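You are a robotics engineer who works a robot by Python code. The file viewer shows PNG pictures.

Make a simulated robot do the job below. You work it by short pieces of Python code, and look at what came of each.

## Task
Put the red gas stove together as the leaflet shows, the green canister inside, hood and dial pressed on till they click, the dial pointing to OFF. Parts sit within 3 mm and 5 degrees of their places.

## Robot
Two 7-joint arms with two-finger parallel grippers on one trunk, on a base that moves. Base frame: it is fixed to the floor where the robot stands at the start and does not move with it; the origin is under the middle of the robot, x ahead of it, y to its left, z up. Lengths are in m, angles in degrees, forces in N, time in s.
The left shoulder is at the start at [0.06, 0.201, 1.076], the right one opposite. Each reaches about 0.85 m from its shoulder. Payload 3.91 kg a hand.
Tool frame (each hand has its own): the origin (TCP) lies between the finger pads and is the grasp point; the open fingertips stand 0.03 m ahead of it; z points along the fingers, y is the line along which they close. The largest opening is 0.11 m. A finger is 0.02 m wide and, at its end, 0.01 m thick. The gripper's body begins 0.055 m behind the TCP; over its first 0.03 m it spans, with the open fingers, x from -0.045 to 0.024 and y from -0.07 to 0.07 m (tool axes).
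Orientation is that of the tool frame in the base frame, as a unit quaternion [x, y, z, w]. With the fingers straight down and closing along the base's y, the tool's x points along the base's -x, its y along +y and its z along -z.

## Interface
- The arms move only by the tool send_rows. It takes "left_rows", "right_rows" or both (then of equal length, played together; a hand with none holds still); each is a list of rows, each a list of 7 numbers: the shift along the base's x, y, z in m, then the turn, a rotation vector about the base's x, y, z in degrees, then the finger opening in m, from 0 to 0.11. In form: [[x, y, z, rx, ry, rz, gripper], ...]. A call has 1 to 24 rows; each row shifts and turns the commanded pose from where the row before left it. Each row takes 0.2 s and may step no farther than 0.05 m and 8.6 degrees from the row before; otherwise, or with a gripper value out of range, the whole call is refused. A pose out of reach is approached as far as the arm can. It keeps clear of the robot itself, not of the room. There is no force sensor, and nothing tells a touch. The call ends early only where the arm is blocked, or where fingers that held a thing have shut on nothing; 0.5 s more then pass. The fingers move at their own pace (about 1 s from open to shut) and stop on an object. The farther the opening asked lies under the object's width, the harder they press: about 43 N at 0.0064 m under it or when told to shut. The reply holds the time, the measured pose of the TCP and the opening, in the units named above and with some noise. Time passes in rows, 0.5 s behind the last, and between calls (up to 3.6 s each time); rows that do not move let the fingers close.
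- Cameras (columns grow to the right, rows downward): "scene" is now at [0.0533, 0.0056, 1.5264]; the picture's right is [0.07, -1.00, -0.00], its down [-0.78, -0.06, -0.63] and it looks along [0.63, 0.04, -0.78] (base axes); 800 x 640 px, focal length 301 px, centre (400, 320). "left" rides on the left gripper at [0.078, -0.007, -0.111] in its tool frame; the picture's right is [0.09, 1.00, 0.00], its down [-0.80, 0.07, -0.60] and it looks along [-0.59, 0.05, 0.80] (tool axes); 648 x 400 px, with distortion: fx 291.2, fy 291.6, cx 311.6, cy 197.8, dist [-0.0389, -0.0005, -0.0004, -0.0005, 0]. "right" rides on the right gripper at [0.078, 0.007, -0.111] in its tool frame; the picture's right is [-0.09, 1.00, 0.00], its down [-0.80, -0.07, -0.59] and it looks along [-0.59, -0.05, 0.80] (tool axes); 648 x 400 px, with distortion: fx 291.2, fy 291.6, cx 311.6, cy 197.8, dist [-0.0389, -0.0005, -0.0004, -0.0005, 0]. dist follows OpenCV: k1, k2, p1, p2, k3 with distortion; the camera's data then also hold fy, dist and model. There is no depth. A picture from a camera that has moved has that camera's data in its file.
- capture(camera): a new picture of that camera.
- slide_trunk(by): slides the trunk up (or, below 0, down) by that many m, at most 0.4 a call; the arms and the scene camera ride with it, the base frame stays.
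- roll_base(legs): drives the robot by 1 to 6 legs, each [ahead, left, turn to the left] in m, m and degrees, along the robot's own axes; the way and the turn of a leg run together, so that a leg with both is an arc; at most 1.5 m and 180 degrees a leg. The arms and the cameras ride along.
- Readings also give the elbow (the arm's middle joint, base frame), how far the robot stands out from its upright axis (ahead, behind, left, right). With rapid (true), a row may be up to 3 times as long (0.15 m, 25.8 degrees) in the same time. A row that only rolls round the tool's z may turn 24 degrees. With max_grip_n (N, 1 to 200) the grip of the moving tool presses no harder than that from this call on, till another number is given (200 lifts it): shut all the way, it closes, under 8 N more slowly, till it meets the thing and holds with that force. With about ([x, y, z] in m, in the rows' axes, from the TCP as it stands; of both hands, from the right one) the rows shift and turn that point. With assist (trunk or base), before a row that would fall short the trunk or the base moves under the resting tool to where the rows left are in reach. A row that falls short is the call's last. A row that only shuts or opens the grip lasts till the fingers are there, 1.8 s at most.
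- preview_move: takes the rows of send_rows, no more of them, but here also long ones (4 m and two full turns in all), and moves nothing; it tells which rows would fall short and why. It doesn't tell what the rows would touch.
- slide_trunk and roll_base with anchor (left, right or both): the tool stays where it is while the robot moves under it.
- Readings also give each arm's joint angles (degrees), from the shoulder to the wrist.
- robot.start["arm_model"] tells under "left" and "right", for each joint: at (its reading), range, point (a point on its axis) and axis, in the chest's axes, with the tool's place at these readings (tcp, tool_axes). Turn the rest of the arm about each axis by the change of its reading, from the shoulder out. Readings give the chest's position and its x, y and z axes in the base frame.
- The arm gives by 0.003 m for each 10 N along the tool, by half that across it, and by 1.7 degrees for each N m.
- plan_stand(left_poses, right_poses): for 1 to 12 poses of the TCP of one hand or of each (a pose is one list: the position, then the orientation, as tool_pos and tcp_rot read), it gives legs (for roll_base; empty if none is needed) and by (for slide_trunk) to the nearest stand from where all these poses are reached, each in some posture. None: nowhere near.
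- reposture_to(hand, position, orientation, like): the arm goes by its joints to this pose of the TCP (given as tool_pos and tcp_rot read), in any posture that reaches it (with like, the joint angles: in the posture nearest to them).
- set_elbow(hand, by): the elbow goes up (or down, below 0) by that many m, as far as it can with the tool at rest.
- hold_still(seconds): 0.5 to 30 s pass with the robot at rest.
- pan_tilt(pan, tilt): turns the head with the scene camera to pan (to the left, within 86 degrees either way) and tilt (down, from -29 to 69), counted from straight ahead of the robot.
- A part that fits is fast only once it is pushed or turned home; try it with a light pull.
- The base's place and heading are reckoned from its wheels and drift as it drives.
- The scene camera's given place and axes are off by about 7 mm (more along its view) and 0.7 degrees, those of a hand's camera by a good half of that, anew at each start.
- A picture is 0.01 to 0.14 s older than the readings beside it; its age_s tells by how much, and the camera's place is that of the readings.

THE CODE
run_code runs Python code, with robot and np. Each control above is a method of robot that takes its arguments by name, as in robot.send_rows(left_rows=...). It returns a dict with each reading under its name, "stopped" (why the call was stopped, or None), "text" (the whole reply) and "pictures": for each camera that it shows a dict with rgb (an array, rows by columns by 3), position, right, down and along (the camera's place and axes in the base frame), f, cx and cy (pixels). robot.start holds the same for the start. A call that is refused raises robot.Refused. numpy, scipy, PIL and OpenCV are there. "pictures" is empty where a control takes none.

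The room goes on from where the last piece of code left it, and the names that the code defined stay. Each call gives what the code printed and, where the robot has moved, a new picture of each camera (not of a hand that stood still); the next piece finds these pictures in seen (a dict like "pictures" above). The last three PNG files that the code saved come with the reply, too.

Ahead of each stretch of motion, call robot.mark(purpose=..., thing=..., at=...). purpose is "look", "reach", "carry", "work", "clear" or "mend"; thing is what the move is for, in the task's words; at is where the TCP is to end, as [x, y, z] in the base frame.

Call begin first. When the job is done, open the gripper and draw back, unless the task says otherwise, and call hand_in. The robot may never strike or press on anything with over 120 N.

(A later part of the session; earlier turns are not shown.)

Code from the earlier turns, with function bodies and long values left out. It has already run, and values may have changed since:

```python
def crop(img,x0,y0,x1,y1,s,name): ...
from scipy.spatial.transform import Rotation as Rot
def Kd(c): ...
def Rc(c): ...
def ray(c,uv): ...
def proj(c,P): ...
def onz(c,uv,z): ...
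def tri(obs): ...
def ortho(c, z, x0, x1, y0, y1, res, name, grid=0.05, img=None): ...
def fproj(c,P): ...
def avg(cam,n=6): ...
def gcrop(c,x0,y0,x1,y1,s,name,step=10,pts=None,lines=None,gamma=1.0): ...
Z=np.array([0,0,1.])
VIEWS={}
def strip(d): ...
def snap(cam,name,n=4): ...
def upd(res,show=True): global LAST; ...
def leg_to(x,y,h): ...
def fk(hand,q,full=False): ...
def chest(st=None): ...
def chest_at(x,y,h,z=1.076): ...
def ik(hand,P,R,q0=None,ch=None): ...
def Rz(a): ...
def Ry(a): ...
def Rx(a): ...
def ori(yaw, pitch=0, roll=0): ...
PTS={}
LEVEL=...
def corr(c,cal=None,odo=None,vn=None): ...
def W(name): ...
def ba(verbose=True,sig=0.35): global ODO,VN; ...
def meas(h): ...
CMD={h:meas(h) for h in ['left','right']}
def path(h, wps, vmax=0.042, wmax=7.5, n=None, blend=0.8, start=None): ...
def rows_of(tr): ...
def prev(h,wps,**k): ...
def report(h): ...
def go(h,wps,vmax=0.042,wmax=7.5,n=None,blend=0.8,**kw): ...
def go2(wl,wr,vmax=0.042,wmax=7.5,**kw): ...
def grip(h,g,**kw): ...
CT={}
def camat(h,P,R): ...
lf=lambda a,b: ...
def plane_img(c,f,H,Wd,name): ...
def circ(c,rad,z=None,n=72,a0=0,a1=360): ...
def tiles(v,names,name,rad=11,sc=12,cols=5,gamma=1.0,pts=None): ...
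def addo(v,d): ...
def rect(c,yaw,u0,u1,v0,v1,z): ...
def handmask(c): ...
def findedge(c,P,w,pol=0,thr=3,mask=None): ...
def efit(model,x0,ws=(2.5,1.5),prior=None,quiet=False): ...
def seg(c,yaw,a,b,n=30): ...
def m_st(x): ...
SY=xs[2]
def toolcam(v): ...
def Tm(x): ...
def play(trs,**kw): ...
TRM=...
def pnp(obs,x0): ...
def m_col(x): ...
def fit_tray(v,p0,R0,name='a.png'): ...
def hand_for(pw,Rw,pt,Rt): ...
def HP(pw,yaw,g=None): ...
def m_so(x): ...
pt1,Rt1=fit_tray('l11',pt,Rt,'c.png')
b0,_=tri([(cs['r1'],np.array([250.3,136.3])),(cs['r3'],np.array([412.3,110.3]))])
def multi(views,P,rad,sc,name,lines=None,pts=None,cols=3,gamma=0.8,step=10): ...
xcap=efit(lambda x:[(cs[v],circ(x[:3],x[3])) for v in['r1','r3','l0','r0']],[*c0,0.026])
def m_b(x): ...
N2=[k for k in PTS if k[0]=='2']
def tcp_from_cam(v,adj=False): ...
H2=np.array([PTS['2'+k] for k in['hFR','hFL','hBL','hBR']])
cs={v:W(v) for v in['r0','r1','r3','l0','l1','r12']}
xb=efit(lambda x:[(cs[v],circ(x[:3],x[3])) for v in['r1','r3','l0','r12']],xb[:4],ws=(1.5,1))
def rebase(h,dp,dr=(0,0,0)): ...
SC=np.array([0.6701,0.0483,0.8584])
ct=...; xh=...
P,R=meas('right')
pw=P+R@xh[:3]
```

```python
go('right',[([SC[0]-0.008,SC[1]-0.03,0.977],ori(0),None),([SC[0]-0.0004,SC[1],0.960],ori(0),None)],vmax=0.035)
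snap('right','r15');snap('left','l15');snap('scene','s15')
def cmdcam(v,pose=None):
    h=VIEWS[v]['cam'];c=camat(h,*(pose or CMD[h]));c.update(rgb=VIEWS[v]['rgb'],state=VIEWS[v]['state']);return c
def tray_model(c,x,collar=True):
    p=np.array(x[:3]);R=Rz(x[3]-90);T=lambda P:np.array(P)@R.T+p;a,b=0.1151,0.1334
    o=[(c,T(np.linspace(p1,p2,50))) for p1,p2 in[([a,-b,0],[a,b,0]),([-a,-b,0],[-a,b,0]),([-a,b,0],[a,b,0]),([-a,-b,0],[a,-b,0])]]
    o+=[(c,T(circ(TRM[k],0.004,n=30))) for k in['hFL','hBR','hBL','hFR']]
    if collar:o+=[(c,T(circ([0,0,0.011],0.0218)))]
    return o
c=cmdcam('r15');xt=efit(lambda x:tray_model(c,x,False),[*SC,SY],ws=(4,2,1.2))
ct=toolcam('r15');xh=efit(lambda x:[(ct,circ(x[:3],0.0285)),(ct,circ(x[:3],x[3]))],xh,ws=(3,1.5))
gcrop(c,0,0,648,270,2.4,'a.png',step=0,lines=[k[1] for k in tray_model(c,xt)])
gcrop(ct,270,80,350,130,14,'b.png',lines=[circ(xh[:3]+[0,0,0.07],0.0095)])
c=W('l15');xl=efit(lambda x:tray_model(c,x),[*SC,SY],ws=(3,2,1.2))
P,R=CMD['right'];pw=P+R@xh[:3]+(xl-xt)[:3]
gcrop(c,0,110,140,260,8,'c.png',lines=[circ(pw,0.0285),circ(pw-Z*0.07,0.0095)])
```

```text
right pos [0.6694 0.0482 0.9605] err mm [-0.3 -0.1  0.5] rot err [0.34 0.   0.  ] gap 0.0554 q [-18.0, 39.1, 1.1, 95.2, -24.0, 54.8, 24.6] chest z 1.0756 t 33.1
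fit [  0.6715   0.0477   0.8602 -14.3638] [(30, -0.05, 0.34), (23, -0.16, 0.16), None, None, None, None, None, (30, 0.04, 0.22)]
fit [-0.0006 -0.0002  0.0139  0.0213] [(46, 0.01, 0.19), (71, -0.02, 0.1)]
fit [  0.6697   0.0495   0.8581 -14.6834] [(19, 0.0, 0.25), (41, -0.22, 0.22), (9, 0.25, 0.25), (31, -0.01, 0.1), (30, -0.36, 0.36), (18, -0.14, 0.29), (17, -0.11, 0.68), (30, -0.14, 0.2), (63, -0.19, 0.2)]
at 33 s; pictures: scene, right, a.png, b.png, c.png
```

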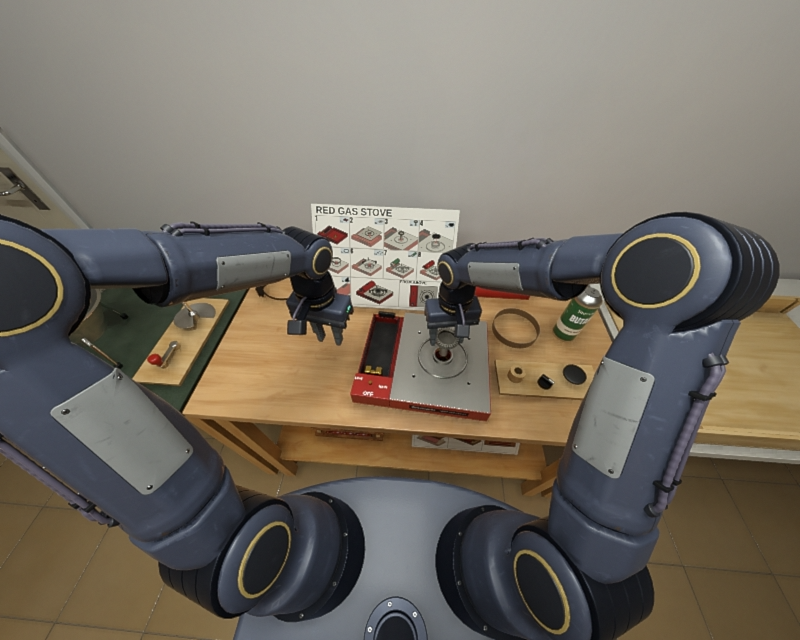

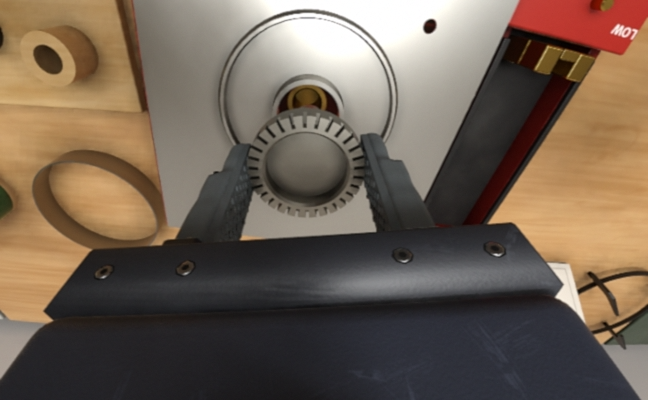

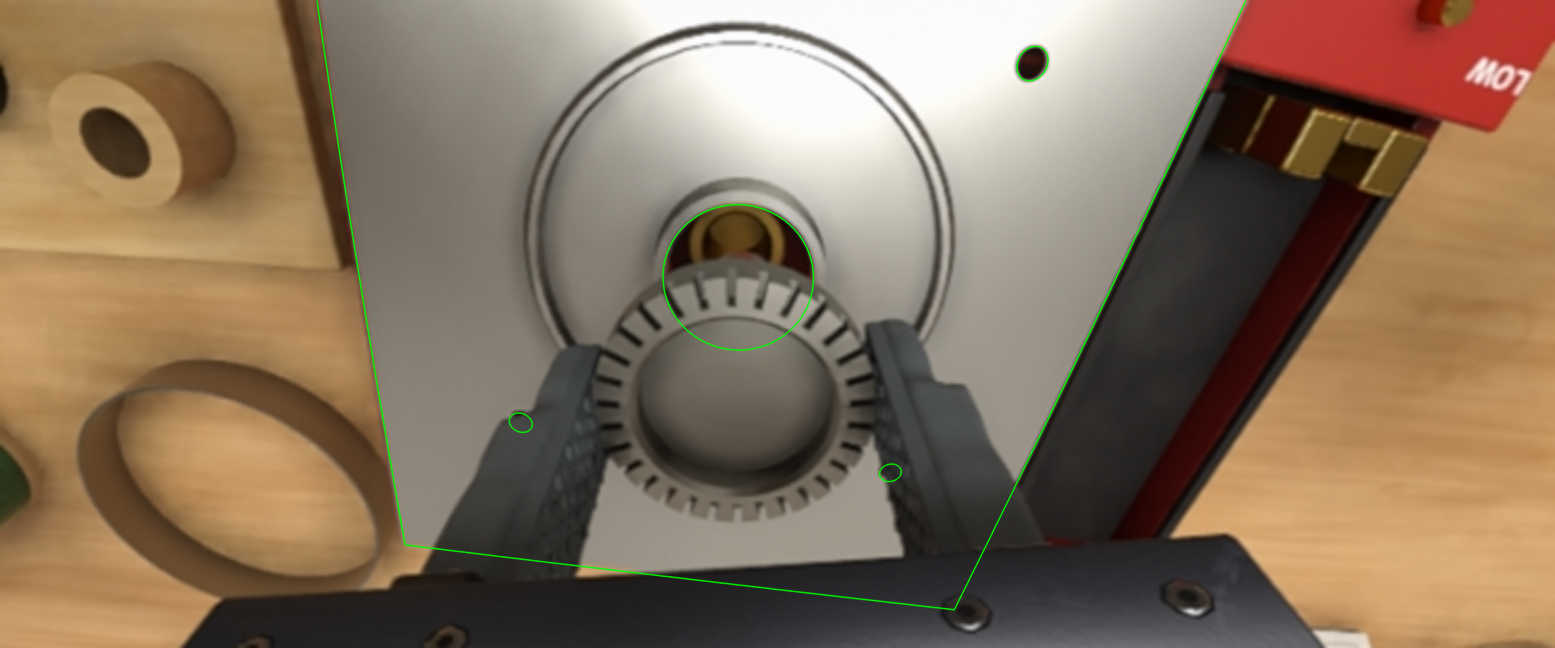

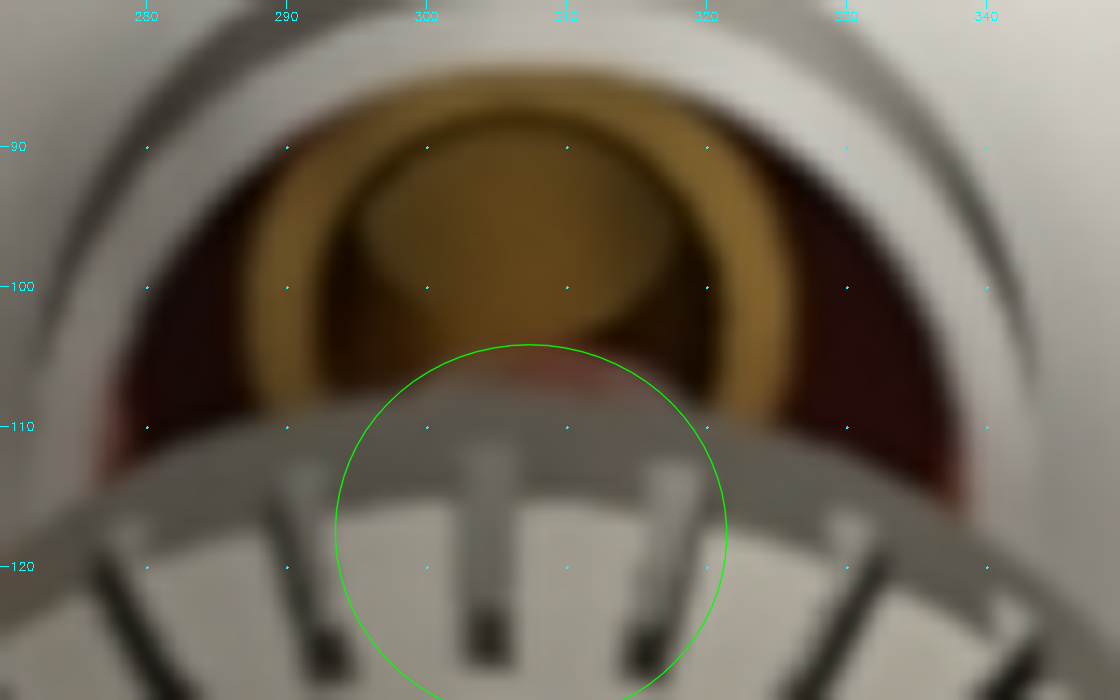

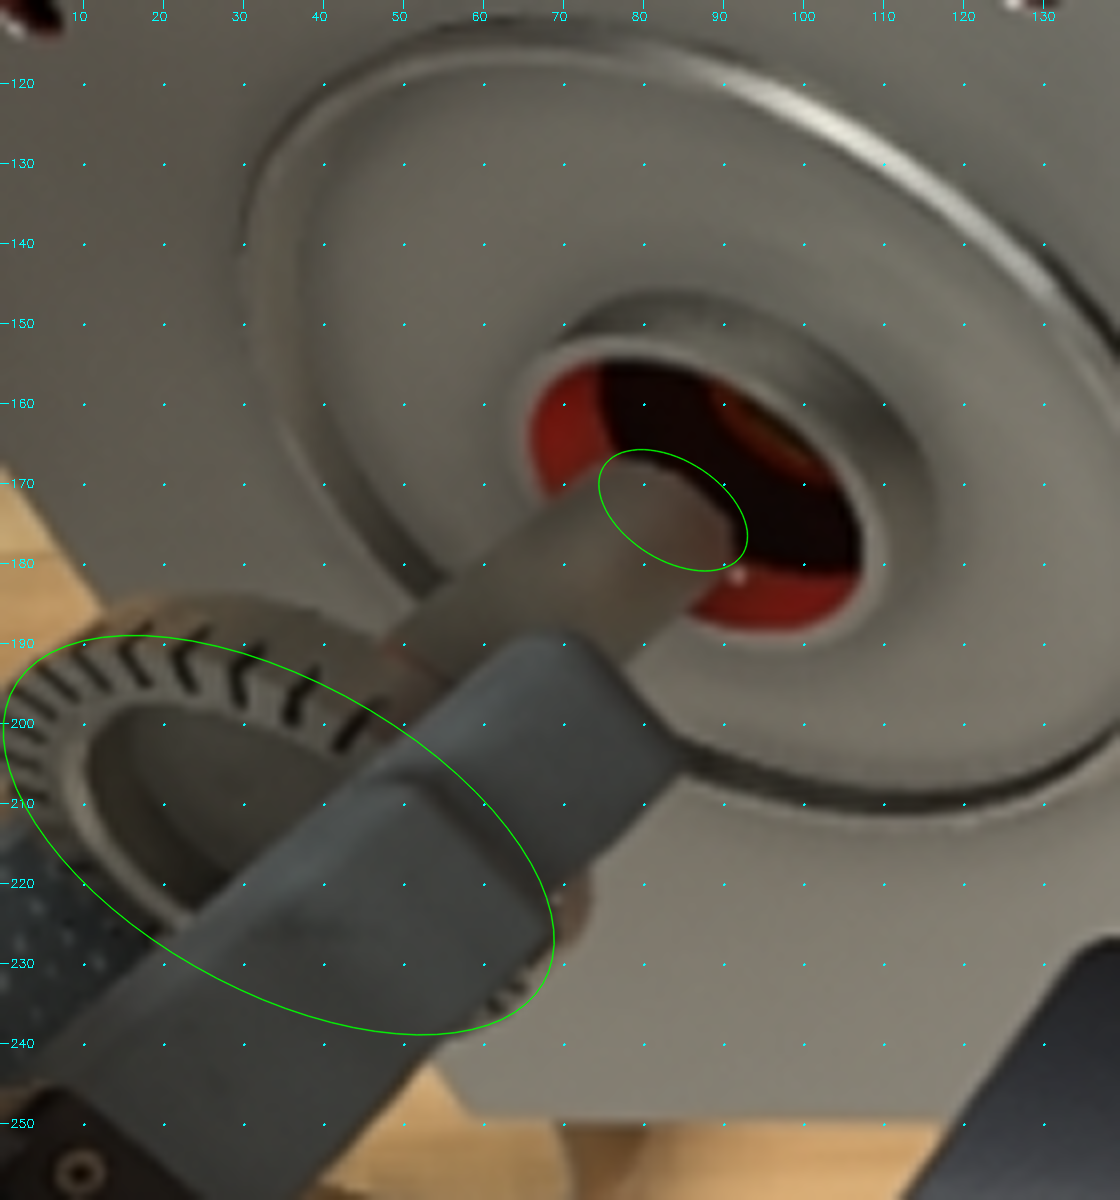

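```python
c=cmdcam('r15')
xk=efit(lambda x:[(c,circ([x[0],x[1],0.8425],x[2],a0=85,a1=275))],[0.671,0.048,0.0114],ws=(2,1.2))
xf=efit(lambda x:[(c,circ([xk[0],xk[1],x[0]],0.0108,a0=-80,a1=80),-1,1)],[0.818],ws=(3,2))
P,R=CMD['right'];tip=P+R@(xh[:3]+[0,0,0.07]);d=np.r_[xk[:2]-tip[:2],0];print(d)
assert np.linalg.norm(d)<0.003
Q=P+d
go('right',[([Q[0],Q[1],0.935],None,None),([Q[0],Q[1],0.899],None,None)],vmax=0.011)
snap('right','r16');snap('left','l16');snap('scene','s16')
ct=toolcam('r16');xh2=efit(lambda x:[(ct,circ(x[:3],0.0285)),(ct,circ(x[:3],x[3]))],xh,ws=(3,1.5))
gcrop(W('l16'),0,110,160,260,8,'c.png')
```

```text
fit [0.6706 0.047  0.0114] [(72, -0.01, 0.05)]
fit [0.8232] [(51, 0.0, 0.39)]
[ 0.0003 -0.0011  0.    ]
right pos [0.6694 0.0468 0.8986] err mm [-0.6 -0.4 -0.4] rot err [ 0.34  0.   -0.11] gap 0.0554 q [-16.6, 45.7, -0.9, 97.2, -26.0, 45.7, 25.8] chest z 1.0745 t 34.9
fit [-0.0006 -0.0002  0.0138  0.0212] [(46, -0.03, 0.27), (68, -0.02, 0.11)]
at 35 s; pictures: scene, right, c.png
```

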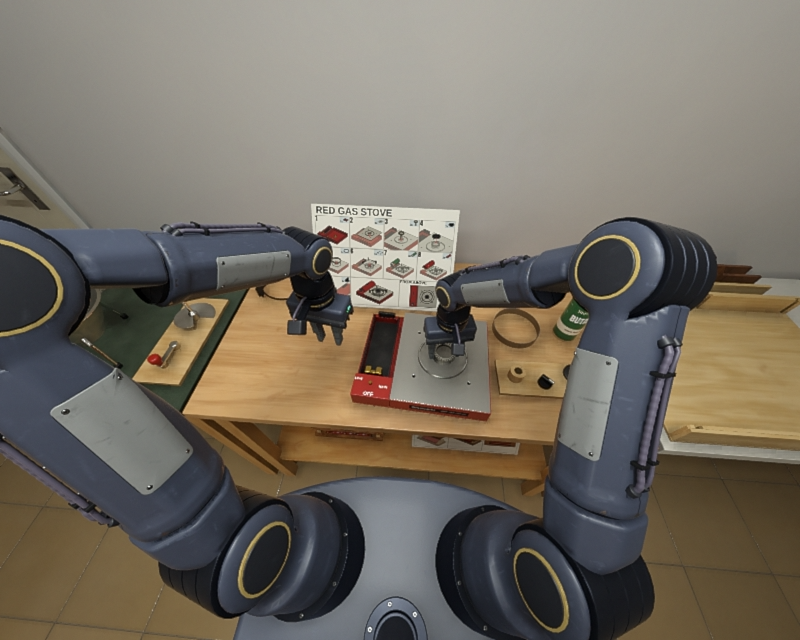

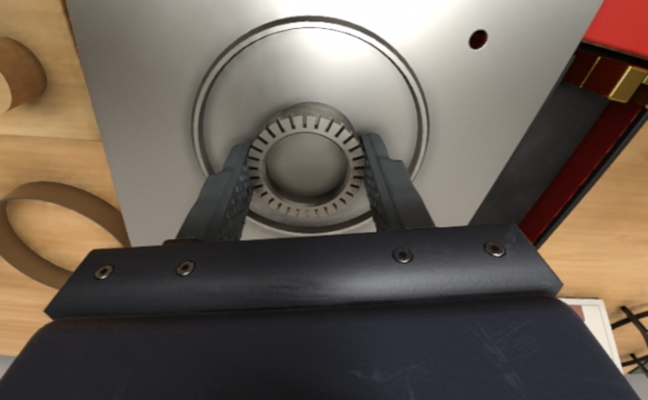

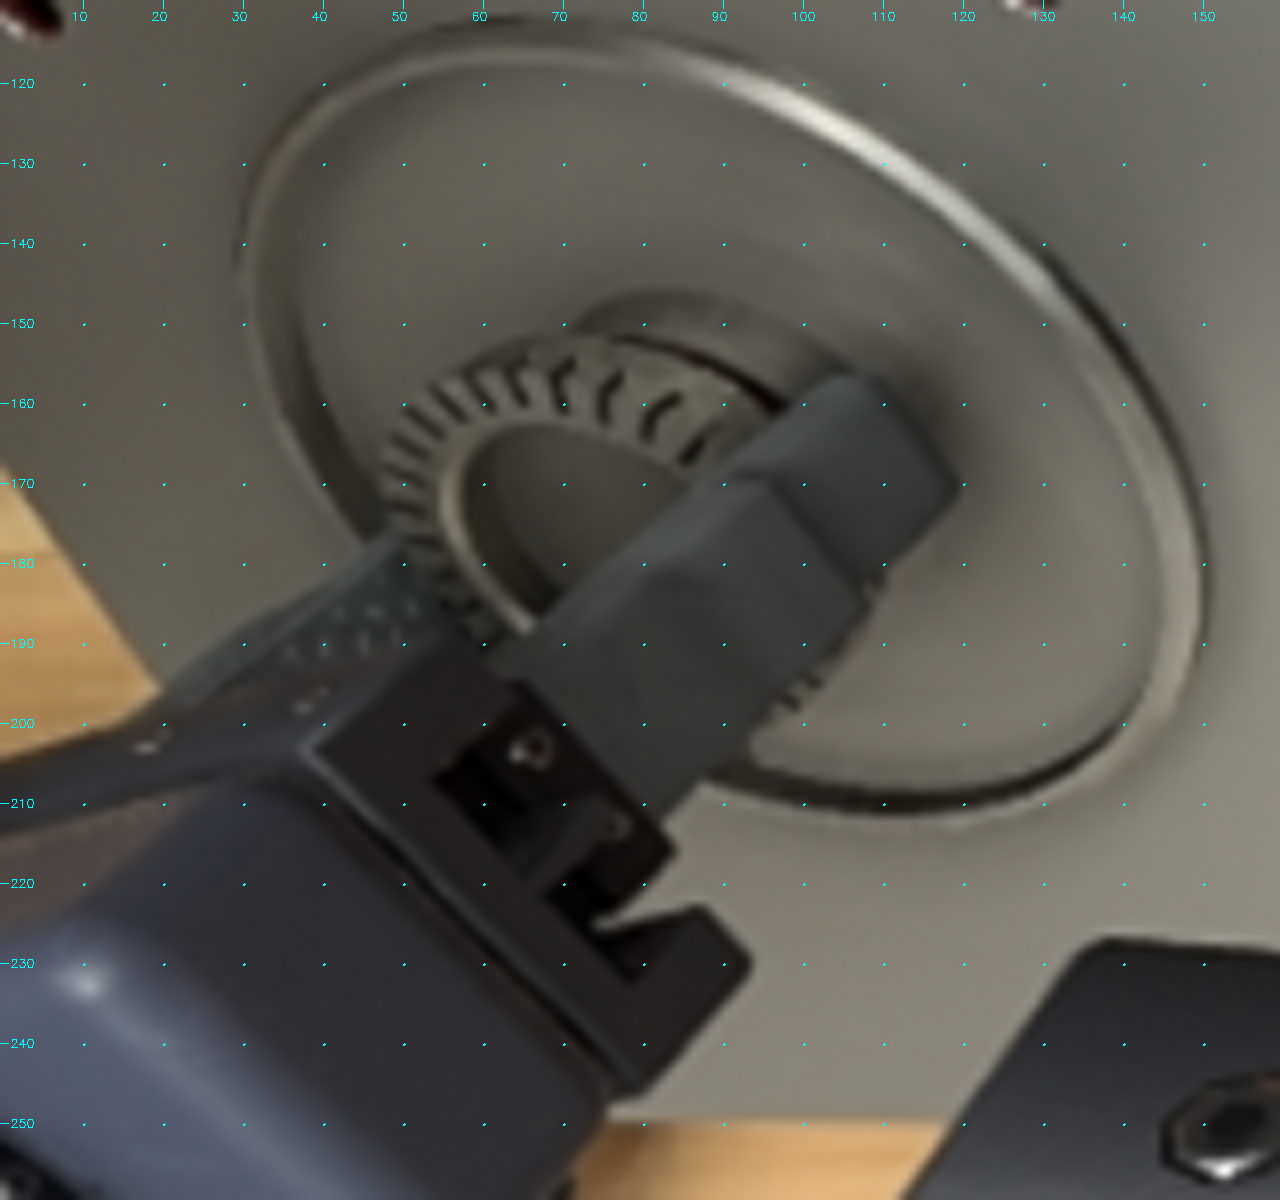

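```python
go('right',[([Q[0],Q[1],0.8915],None,None)],vmax=0.004)
snap('right','r17');snap('left','l17')
ct=toolcam('r17');xh2=efit(lambda x:[(ct,circ(x[:3],0.0285)),(ct,circ(x[:3],x[3]))],xh,ws=(3,1.5))
for v,z in[('r16',0.899),('r17',0.8915)]:
    c=cmdcam(v,(np.array([Q[0],Q[1],z]),CMD['right'][1]));xt=efit(lambda x:tray_model(c,x,False),[*SC,SY],ws=(5,2,1.2))
gcrop(W('l17'),0,110,160,260,8,'c.png')
```

```text
right pos [0.6698 0.0463 0.8977] err mm [-0.2 -0.9  6.2] rot err [-0.11 -0.23 -0.11] gap 0.0554 q [-16.8, 46.0, -1.2, 97.2, -26.4, 45.3, 26.1] chest z 1.0768 t 35.7
fit [-0.0006 -0.0002  0.0138  0.0212] [(42, 0.0, 0.24), (67, -0.03, 0.11)]
fit [  0.6707   0.0484   0.8597 -14.3718] [(26, -0.05, 0.21), (23, -0.05, 0.07), None, None, None, None, None, (30, 0.17, 0.17)]
fit [  0.671    0.0485   0.8539 -14.4081] [(26, -0.02, 0.17), (23, -0.07, 0.13), None, None, None, None, None, (30, 0.21, 0.21)]
at 36 s; pictures: scene, c.png
```

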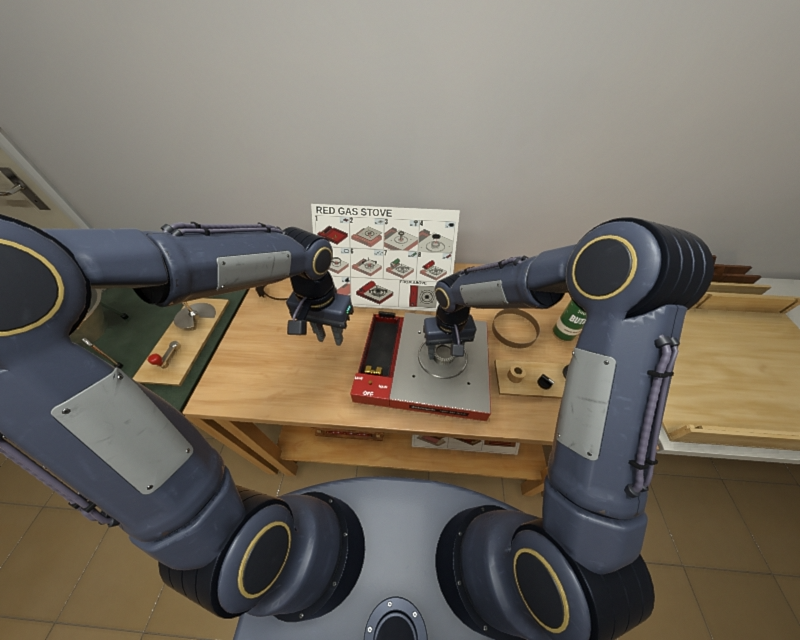

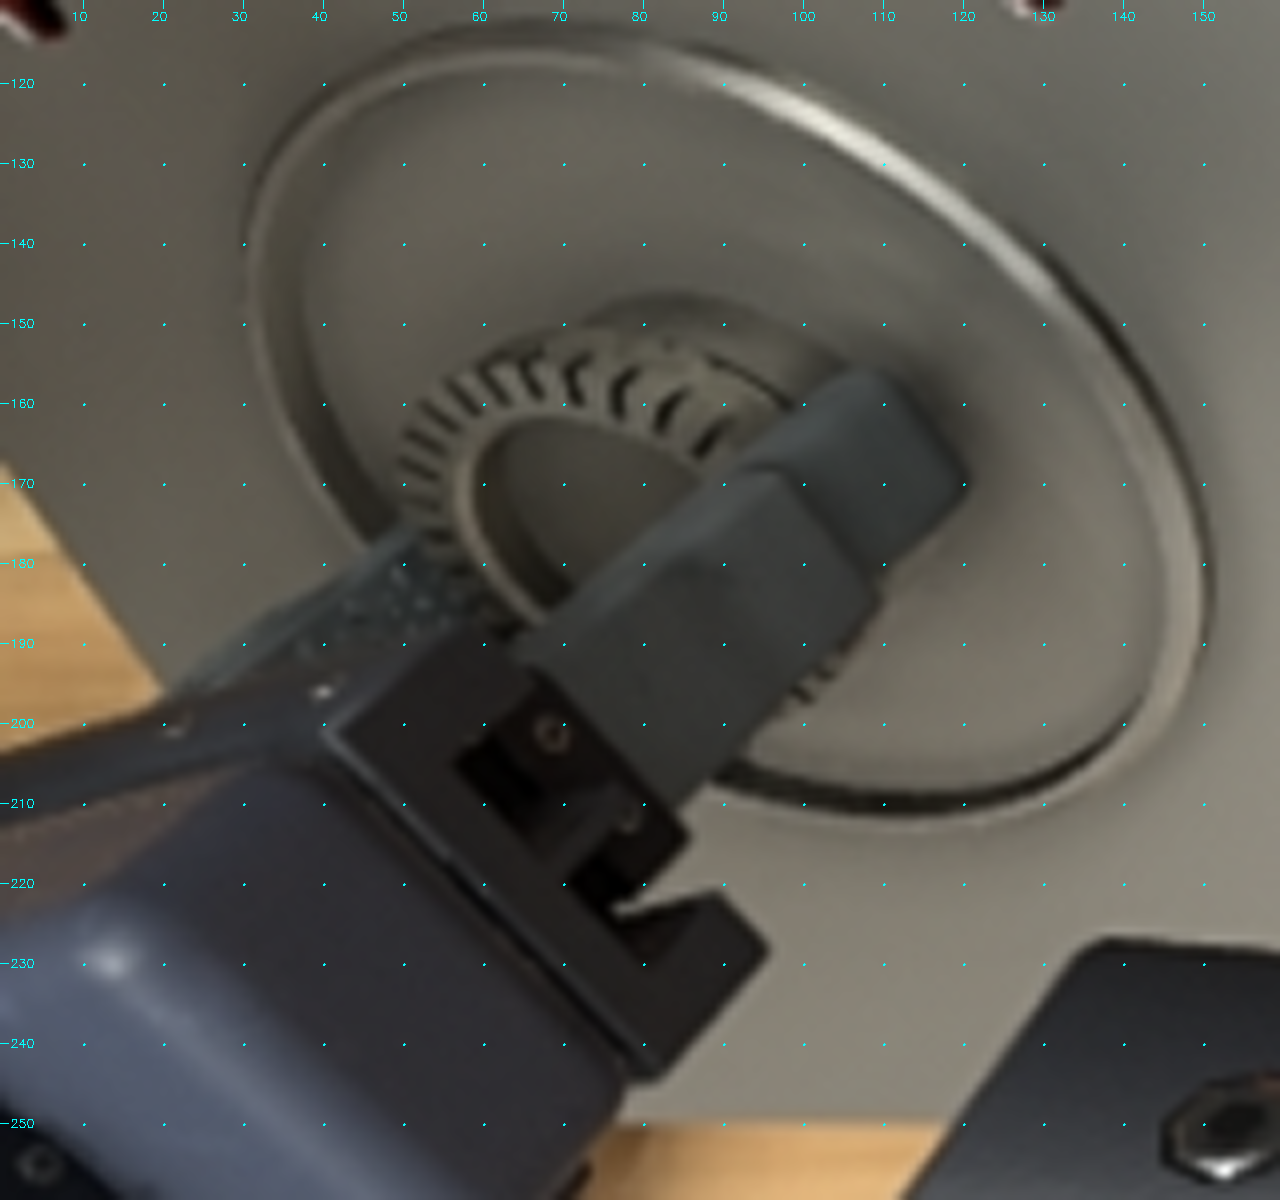

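```python
BT=0.8837
cs={v:W(v) for v in['r1','r3','l0','r12','r14']}
xcap=efit(lambda x:[(cs[v],circ(x[:3],x[3])) for v in cs],xcap)
robot.mark(purpose='clear',thing='burner',at=[Q[0],Q[1],0.94])
go('right',[([Q[0],Q[1],0.8965],None,None)],n=1)
grip('right',0.076)
robot.mark(purpose='reach',thing='burner cap',at=[xcap[0],xcap[1],0.842])
go('right',[([Q[0],Q[1],0.95],None,None),([0.612,-0.25,0.94],ori(-8),None),([xcap[0],xcap[1],0.885],ori(-10),0.08)])
snap('right','r18');snap('left','l18');snap('scene','s18')
cs['r18']=W('r18')
xcap=efit(lambda x:[(cs[v],circ(x[:3],x[3])) for v in cs],xcap)
c=cmdcam('r18');xcap2=efit(lambda x:[(c,circ([x[0],x[1],xcap[2]],x[2]))],xcap[[0,1,3]])
multi(['r18','r14','r12'],xcap[:3],55,5,'a.png',lines=[circ(xcap,xcap[3])],gamma=0.5)
gcrop(W('l18'),20,110,160,230,9,'c.png',lines=[circ([SC[0],SC[1],BT],0.0285)])
```

```text
fit [ 0.604  -0.2931  0.8194  0.0293] [(72, 0.35, 0.52), (72, -0.37, 0.37), (72, 0.27, 0.63), (72, 0.72, 1.0), (66, 0.05, 0.46)]
right pos [0.6697 0.0463 0.8977] err mm [-0.3 -0.9  1.2] rot err [-0.11 -0.23 -0.11] gap 0.0554 q [-17.0, 45.8, -1.2, 97.4, -26.4, 45.3, 26.2] chest z 1.0752 t 36.3
right pos [0.6684 0.0481 0.8955] err mm [-1.6  0.9 -1. ] rot err [-0.11  0.11 -0.11] gap 0.0767 q [-16.9, 46.1, -1.2, 97.3, -26.3, 45.5, 26.1] chest z 1.0753 t 37.1
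right pos [ 0.6044 -0.2951  0.8831] err mm [ 0.4 -2.  -1.9] rot err [ 0.1  -0.12  0.36] gap 0.0794 q [24.3, 37.1, -4.8, 87.7, -19.9, 47.4, -15.6] chest z 1.0741 t 40.1
fit [ 0.604  -0.2934  0.8184  0.0294] [(72, 0.21, 0.44), (72, -0.36, 0.36), (71, 0.44, 0.8), (69, 0.62, 0.78), (67, 0.35, 0.5), (72, -0.1, 0.41)]
fit [ 0.6045 -0.2917  0.0301] [(51, -0.03, 0.4)]
at 40 s; pictures: scene, right, a.png, c.png
```

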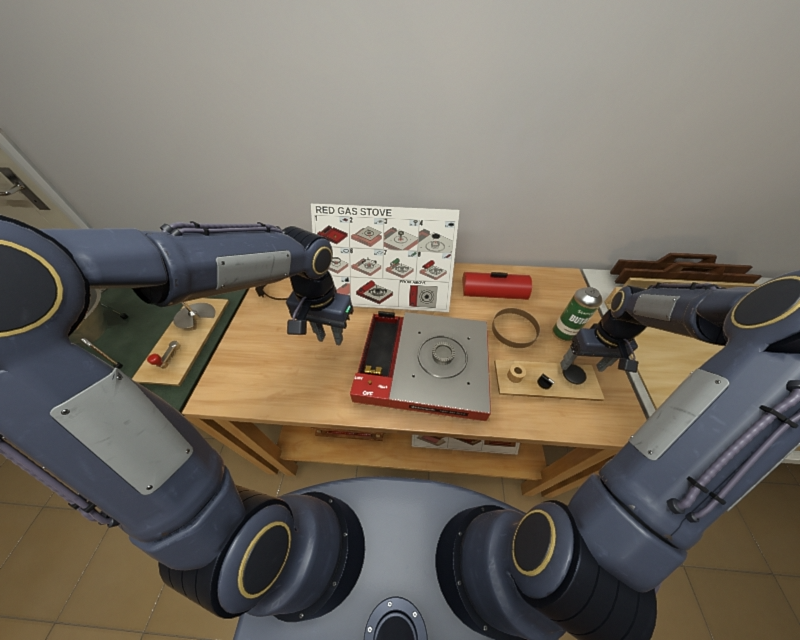

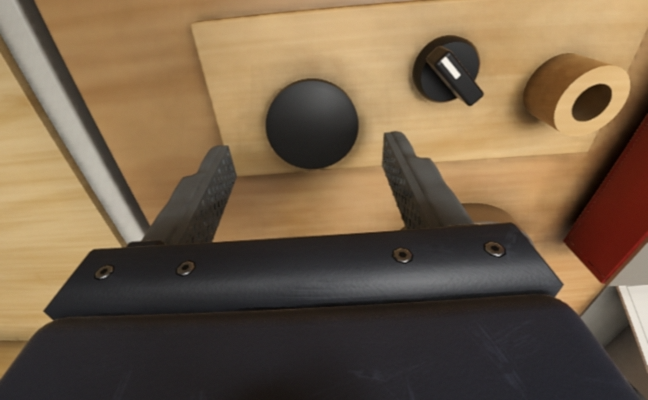

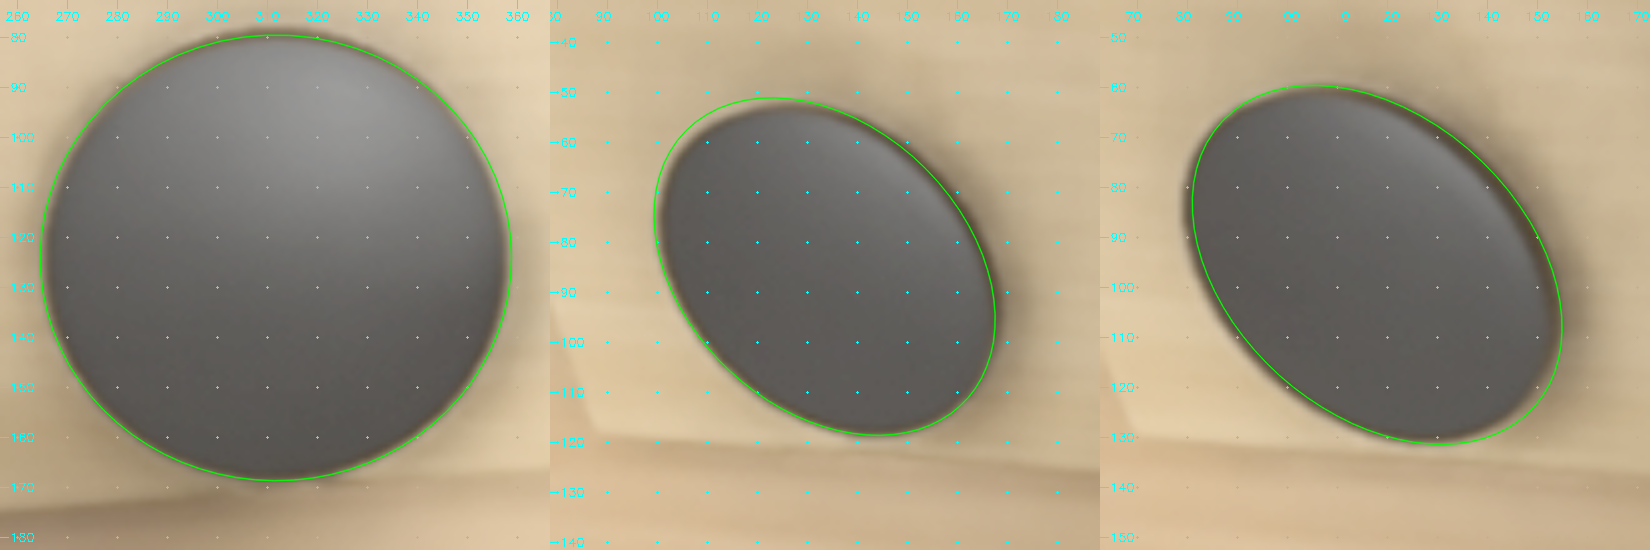

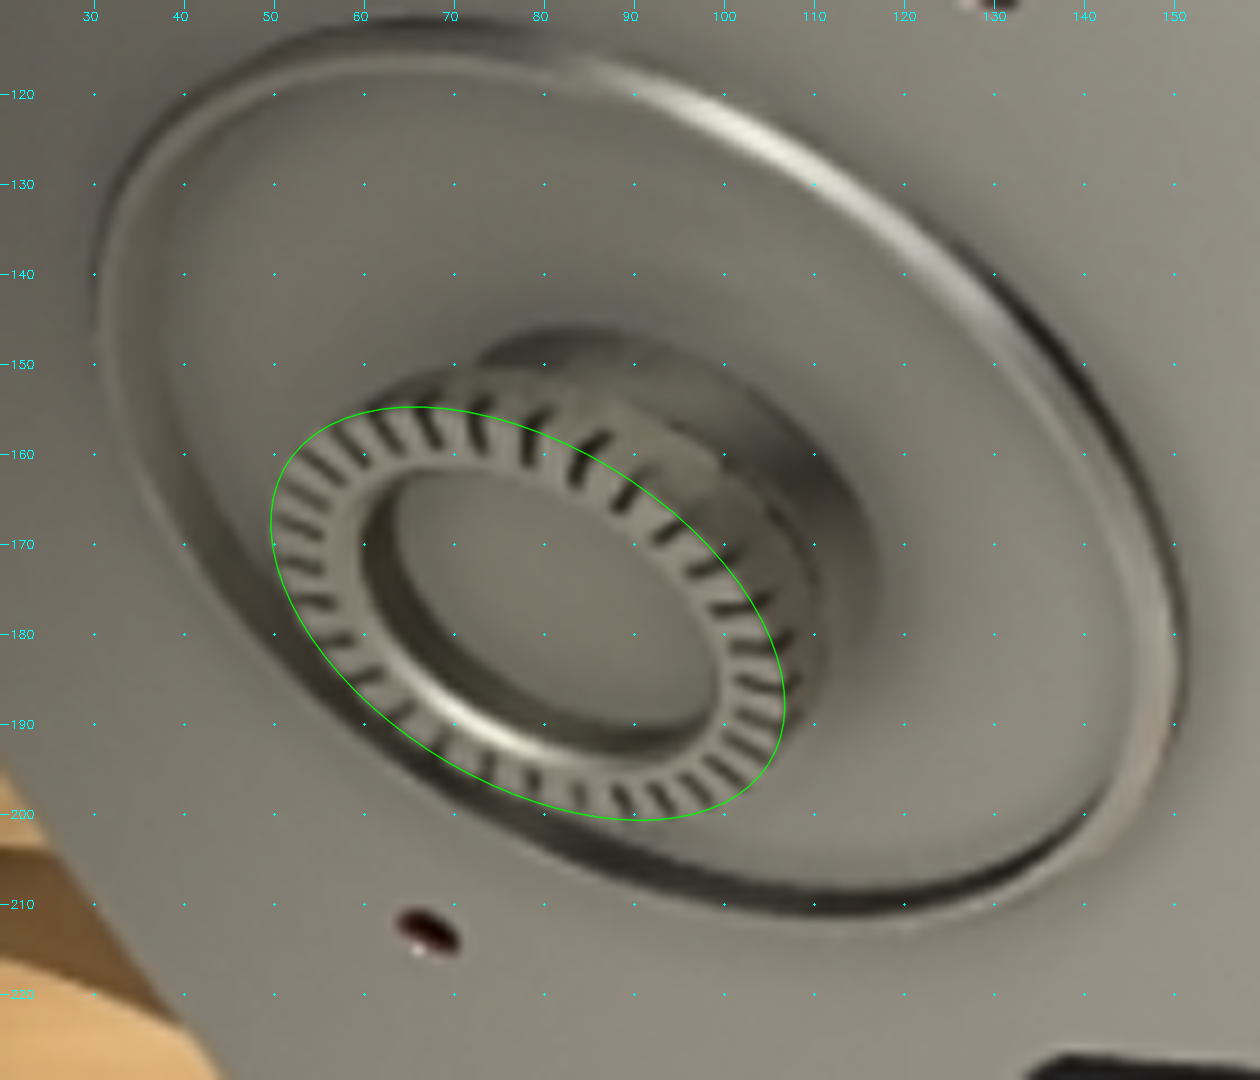

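```python
Pc=np.array([0.6040,-0.2918,0.8435])
go('right',[(Pc,None,0.072)],vmax=0.02)
grip('right',0.0,max_grip_n=20)
snap('right','r19')
robot.mark(purpose='carry',thing='burner cap',at=[SC[0],SC[1],0.912])
go('right',[(Pc+Z*0.025,None,None)],vmax=0.015)
snap('right','r20');snap('scene','s20')
for v in['r19','r20']:
    ct=toolcam(v)
    xh=efit(lambda x:[(ct,circ([x[0],x[1],0.0236],x[2]))],[0,0,0.0293],ws=(3,2,1.5))
gcrop(ct,220,80,400,240,7,'a.png',lines=[circ([xh[0],xh[1],0.0236],xh[2])],step=20,gamma=0.6)
```

```text
right pos [ 0.6026 -0.2924  0.8439] err mm [-1.4 -0.6  0.4] rot err [ 0.11 -0.01  0.24] gap 0.0726 q [25.2, 41.7, -5.5, 88.0, -20.4, 42.5, -15.0] chest z 1.0741 t 41.4
right pos [ 0.6031 -0.2924  0.8441] err mm [-0.9 -0.6  0.6] rot err [ 0.1  -0.12  0.24] gap 0.0558 q [25.1, 41.7, -5.5, 88.0, -20.4, 42.4, -15.0] chest z 1.0741 t 43.0
right pos [ 0.6024 -0.2928  0.8682] err mm [-1.6 -1.  -0.3] rot err [ 0.1  -0.12  0.24] gap 0.0558 q [24.4, 38.6, -5.3, 88.2, -20.1, 45.3, -15.3] chest z 1.0741 t 43.9
fit [-0.0006 -0.0005  0.0298] [(51, -0.03, 0.36)]
fit [-0.0006 -0.0004  0.0297] [(49, -0.07, 0.35)]
at 44 s; pictures: scene, right, a.png
```

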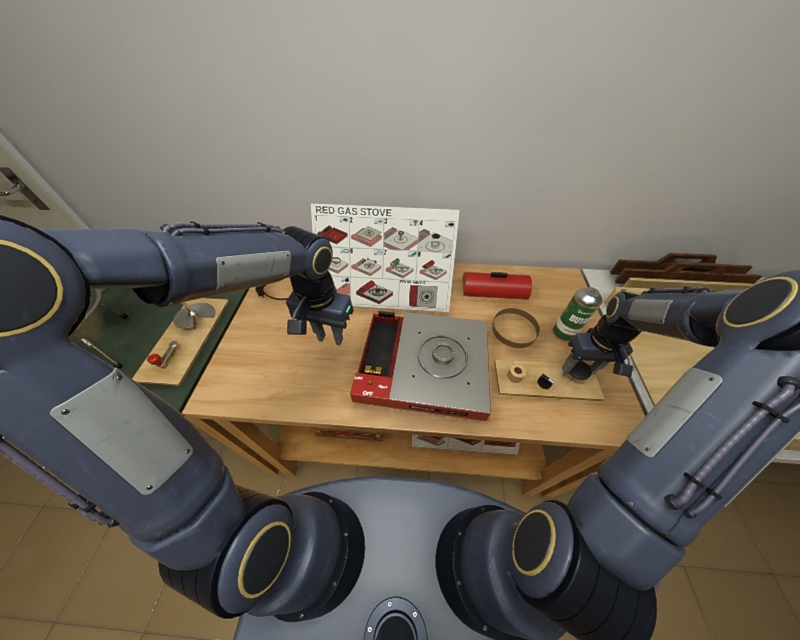

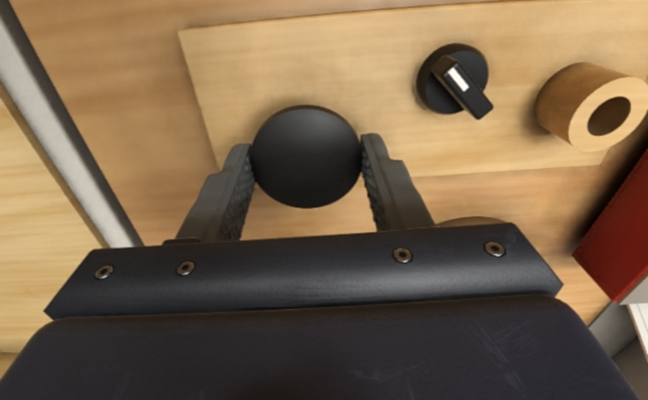

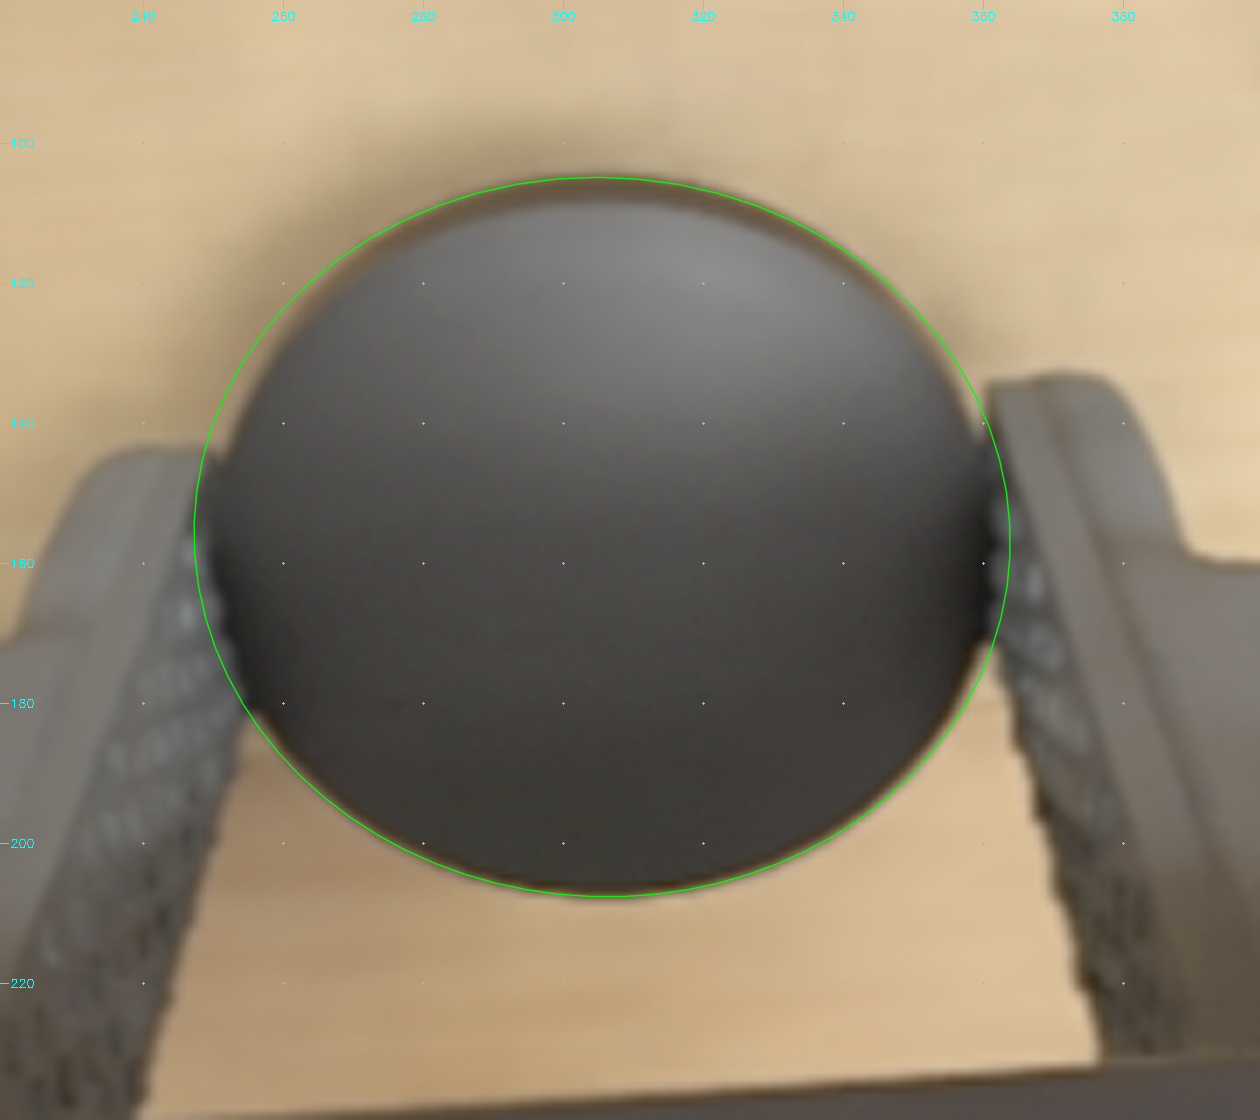

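```python
go('right',[([0.607,-0.27,0.93],None,None),([0.625,-0.18,0.95],ori(-7),None),([Q[0]-0.005,Q[1]-0.02,0.95],ori(0),None),([Q[0],Q[1],0.928],ori(0),None)],vmax=0.035)
snap('right','r21');snap('left','l21');snap('scene','s21')
ct=toolcam('r21')
def m_cap(x): return [(ct,circ([x[0],x[1],x[2]],0.028,a0=-65,a1=65)),(ct,circ([x[0],x[1],x[2]-0.004],0.028,a0=115,a1=245))]
xh=efit(lambda x:m_cap([x[0],x[1],0.0265]),[-0.0006,-0.0004],ws=(3,2,1.5))
c=cmdcam('r21');xt=efit(lambda x:tray_model(c,x,False),[*SC,SY],ws=(4,2,1.2))
gcrop(c,220,80,400,240,7,'a.png',lines=[circ([xt[0],xt[1],xt[2]+0.0245],0.028)],step=20,gamma=0.7)
gcrop(W('l21'),0,120,150,250,9,'c.png',gamma=0.7)
```

```text
right pos [0.667  0.0475 0.9258] err mm [-3.   0.3 -2.2] rot err [ 0.34 -0.23  0.  ] gap 0.0558 q [-16.4, 42.2, 1.1, 97.2, -26.2, 49.4, 26.1] chest z 1.0747 t 47.1
fit [-0.0016 -0.0002] [(58, -0.3, 0.3), (64, -0.58, 0.58)]
fit [  0.6725   0.0482   0.8618 -14.4867] [(30, -0.03, 0.18), (24, 0.01, 0.05), None, None, None, None, None, (30, 0.06, 0.11)]
at 47 s; pictures: scene, right, a.png, c.png
```

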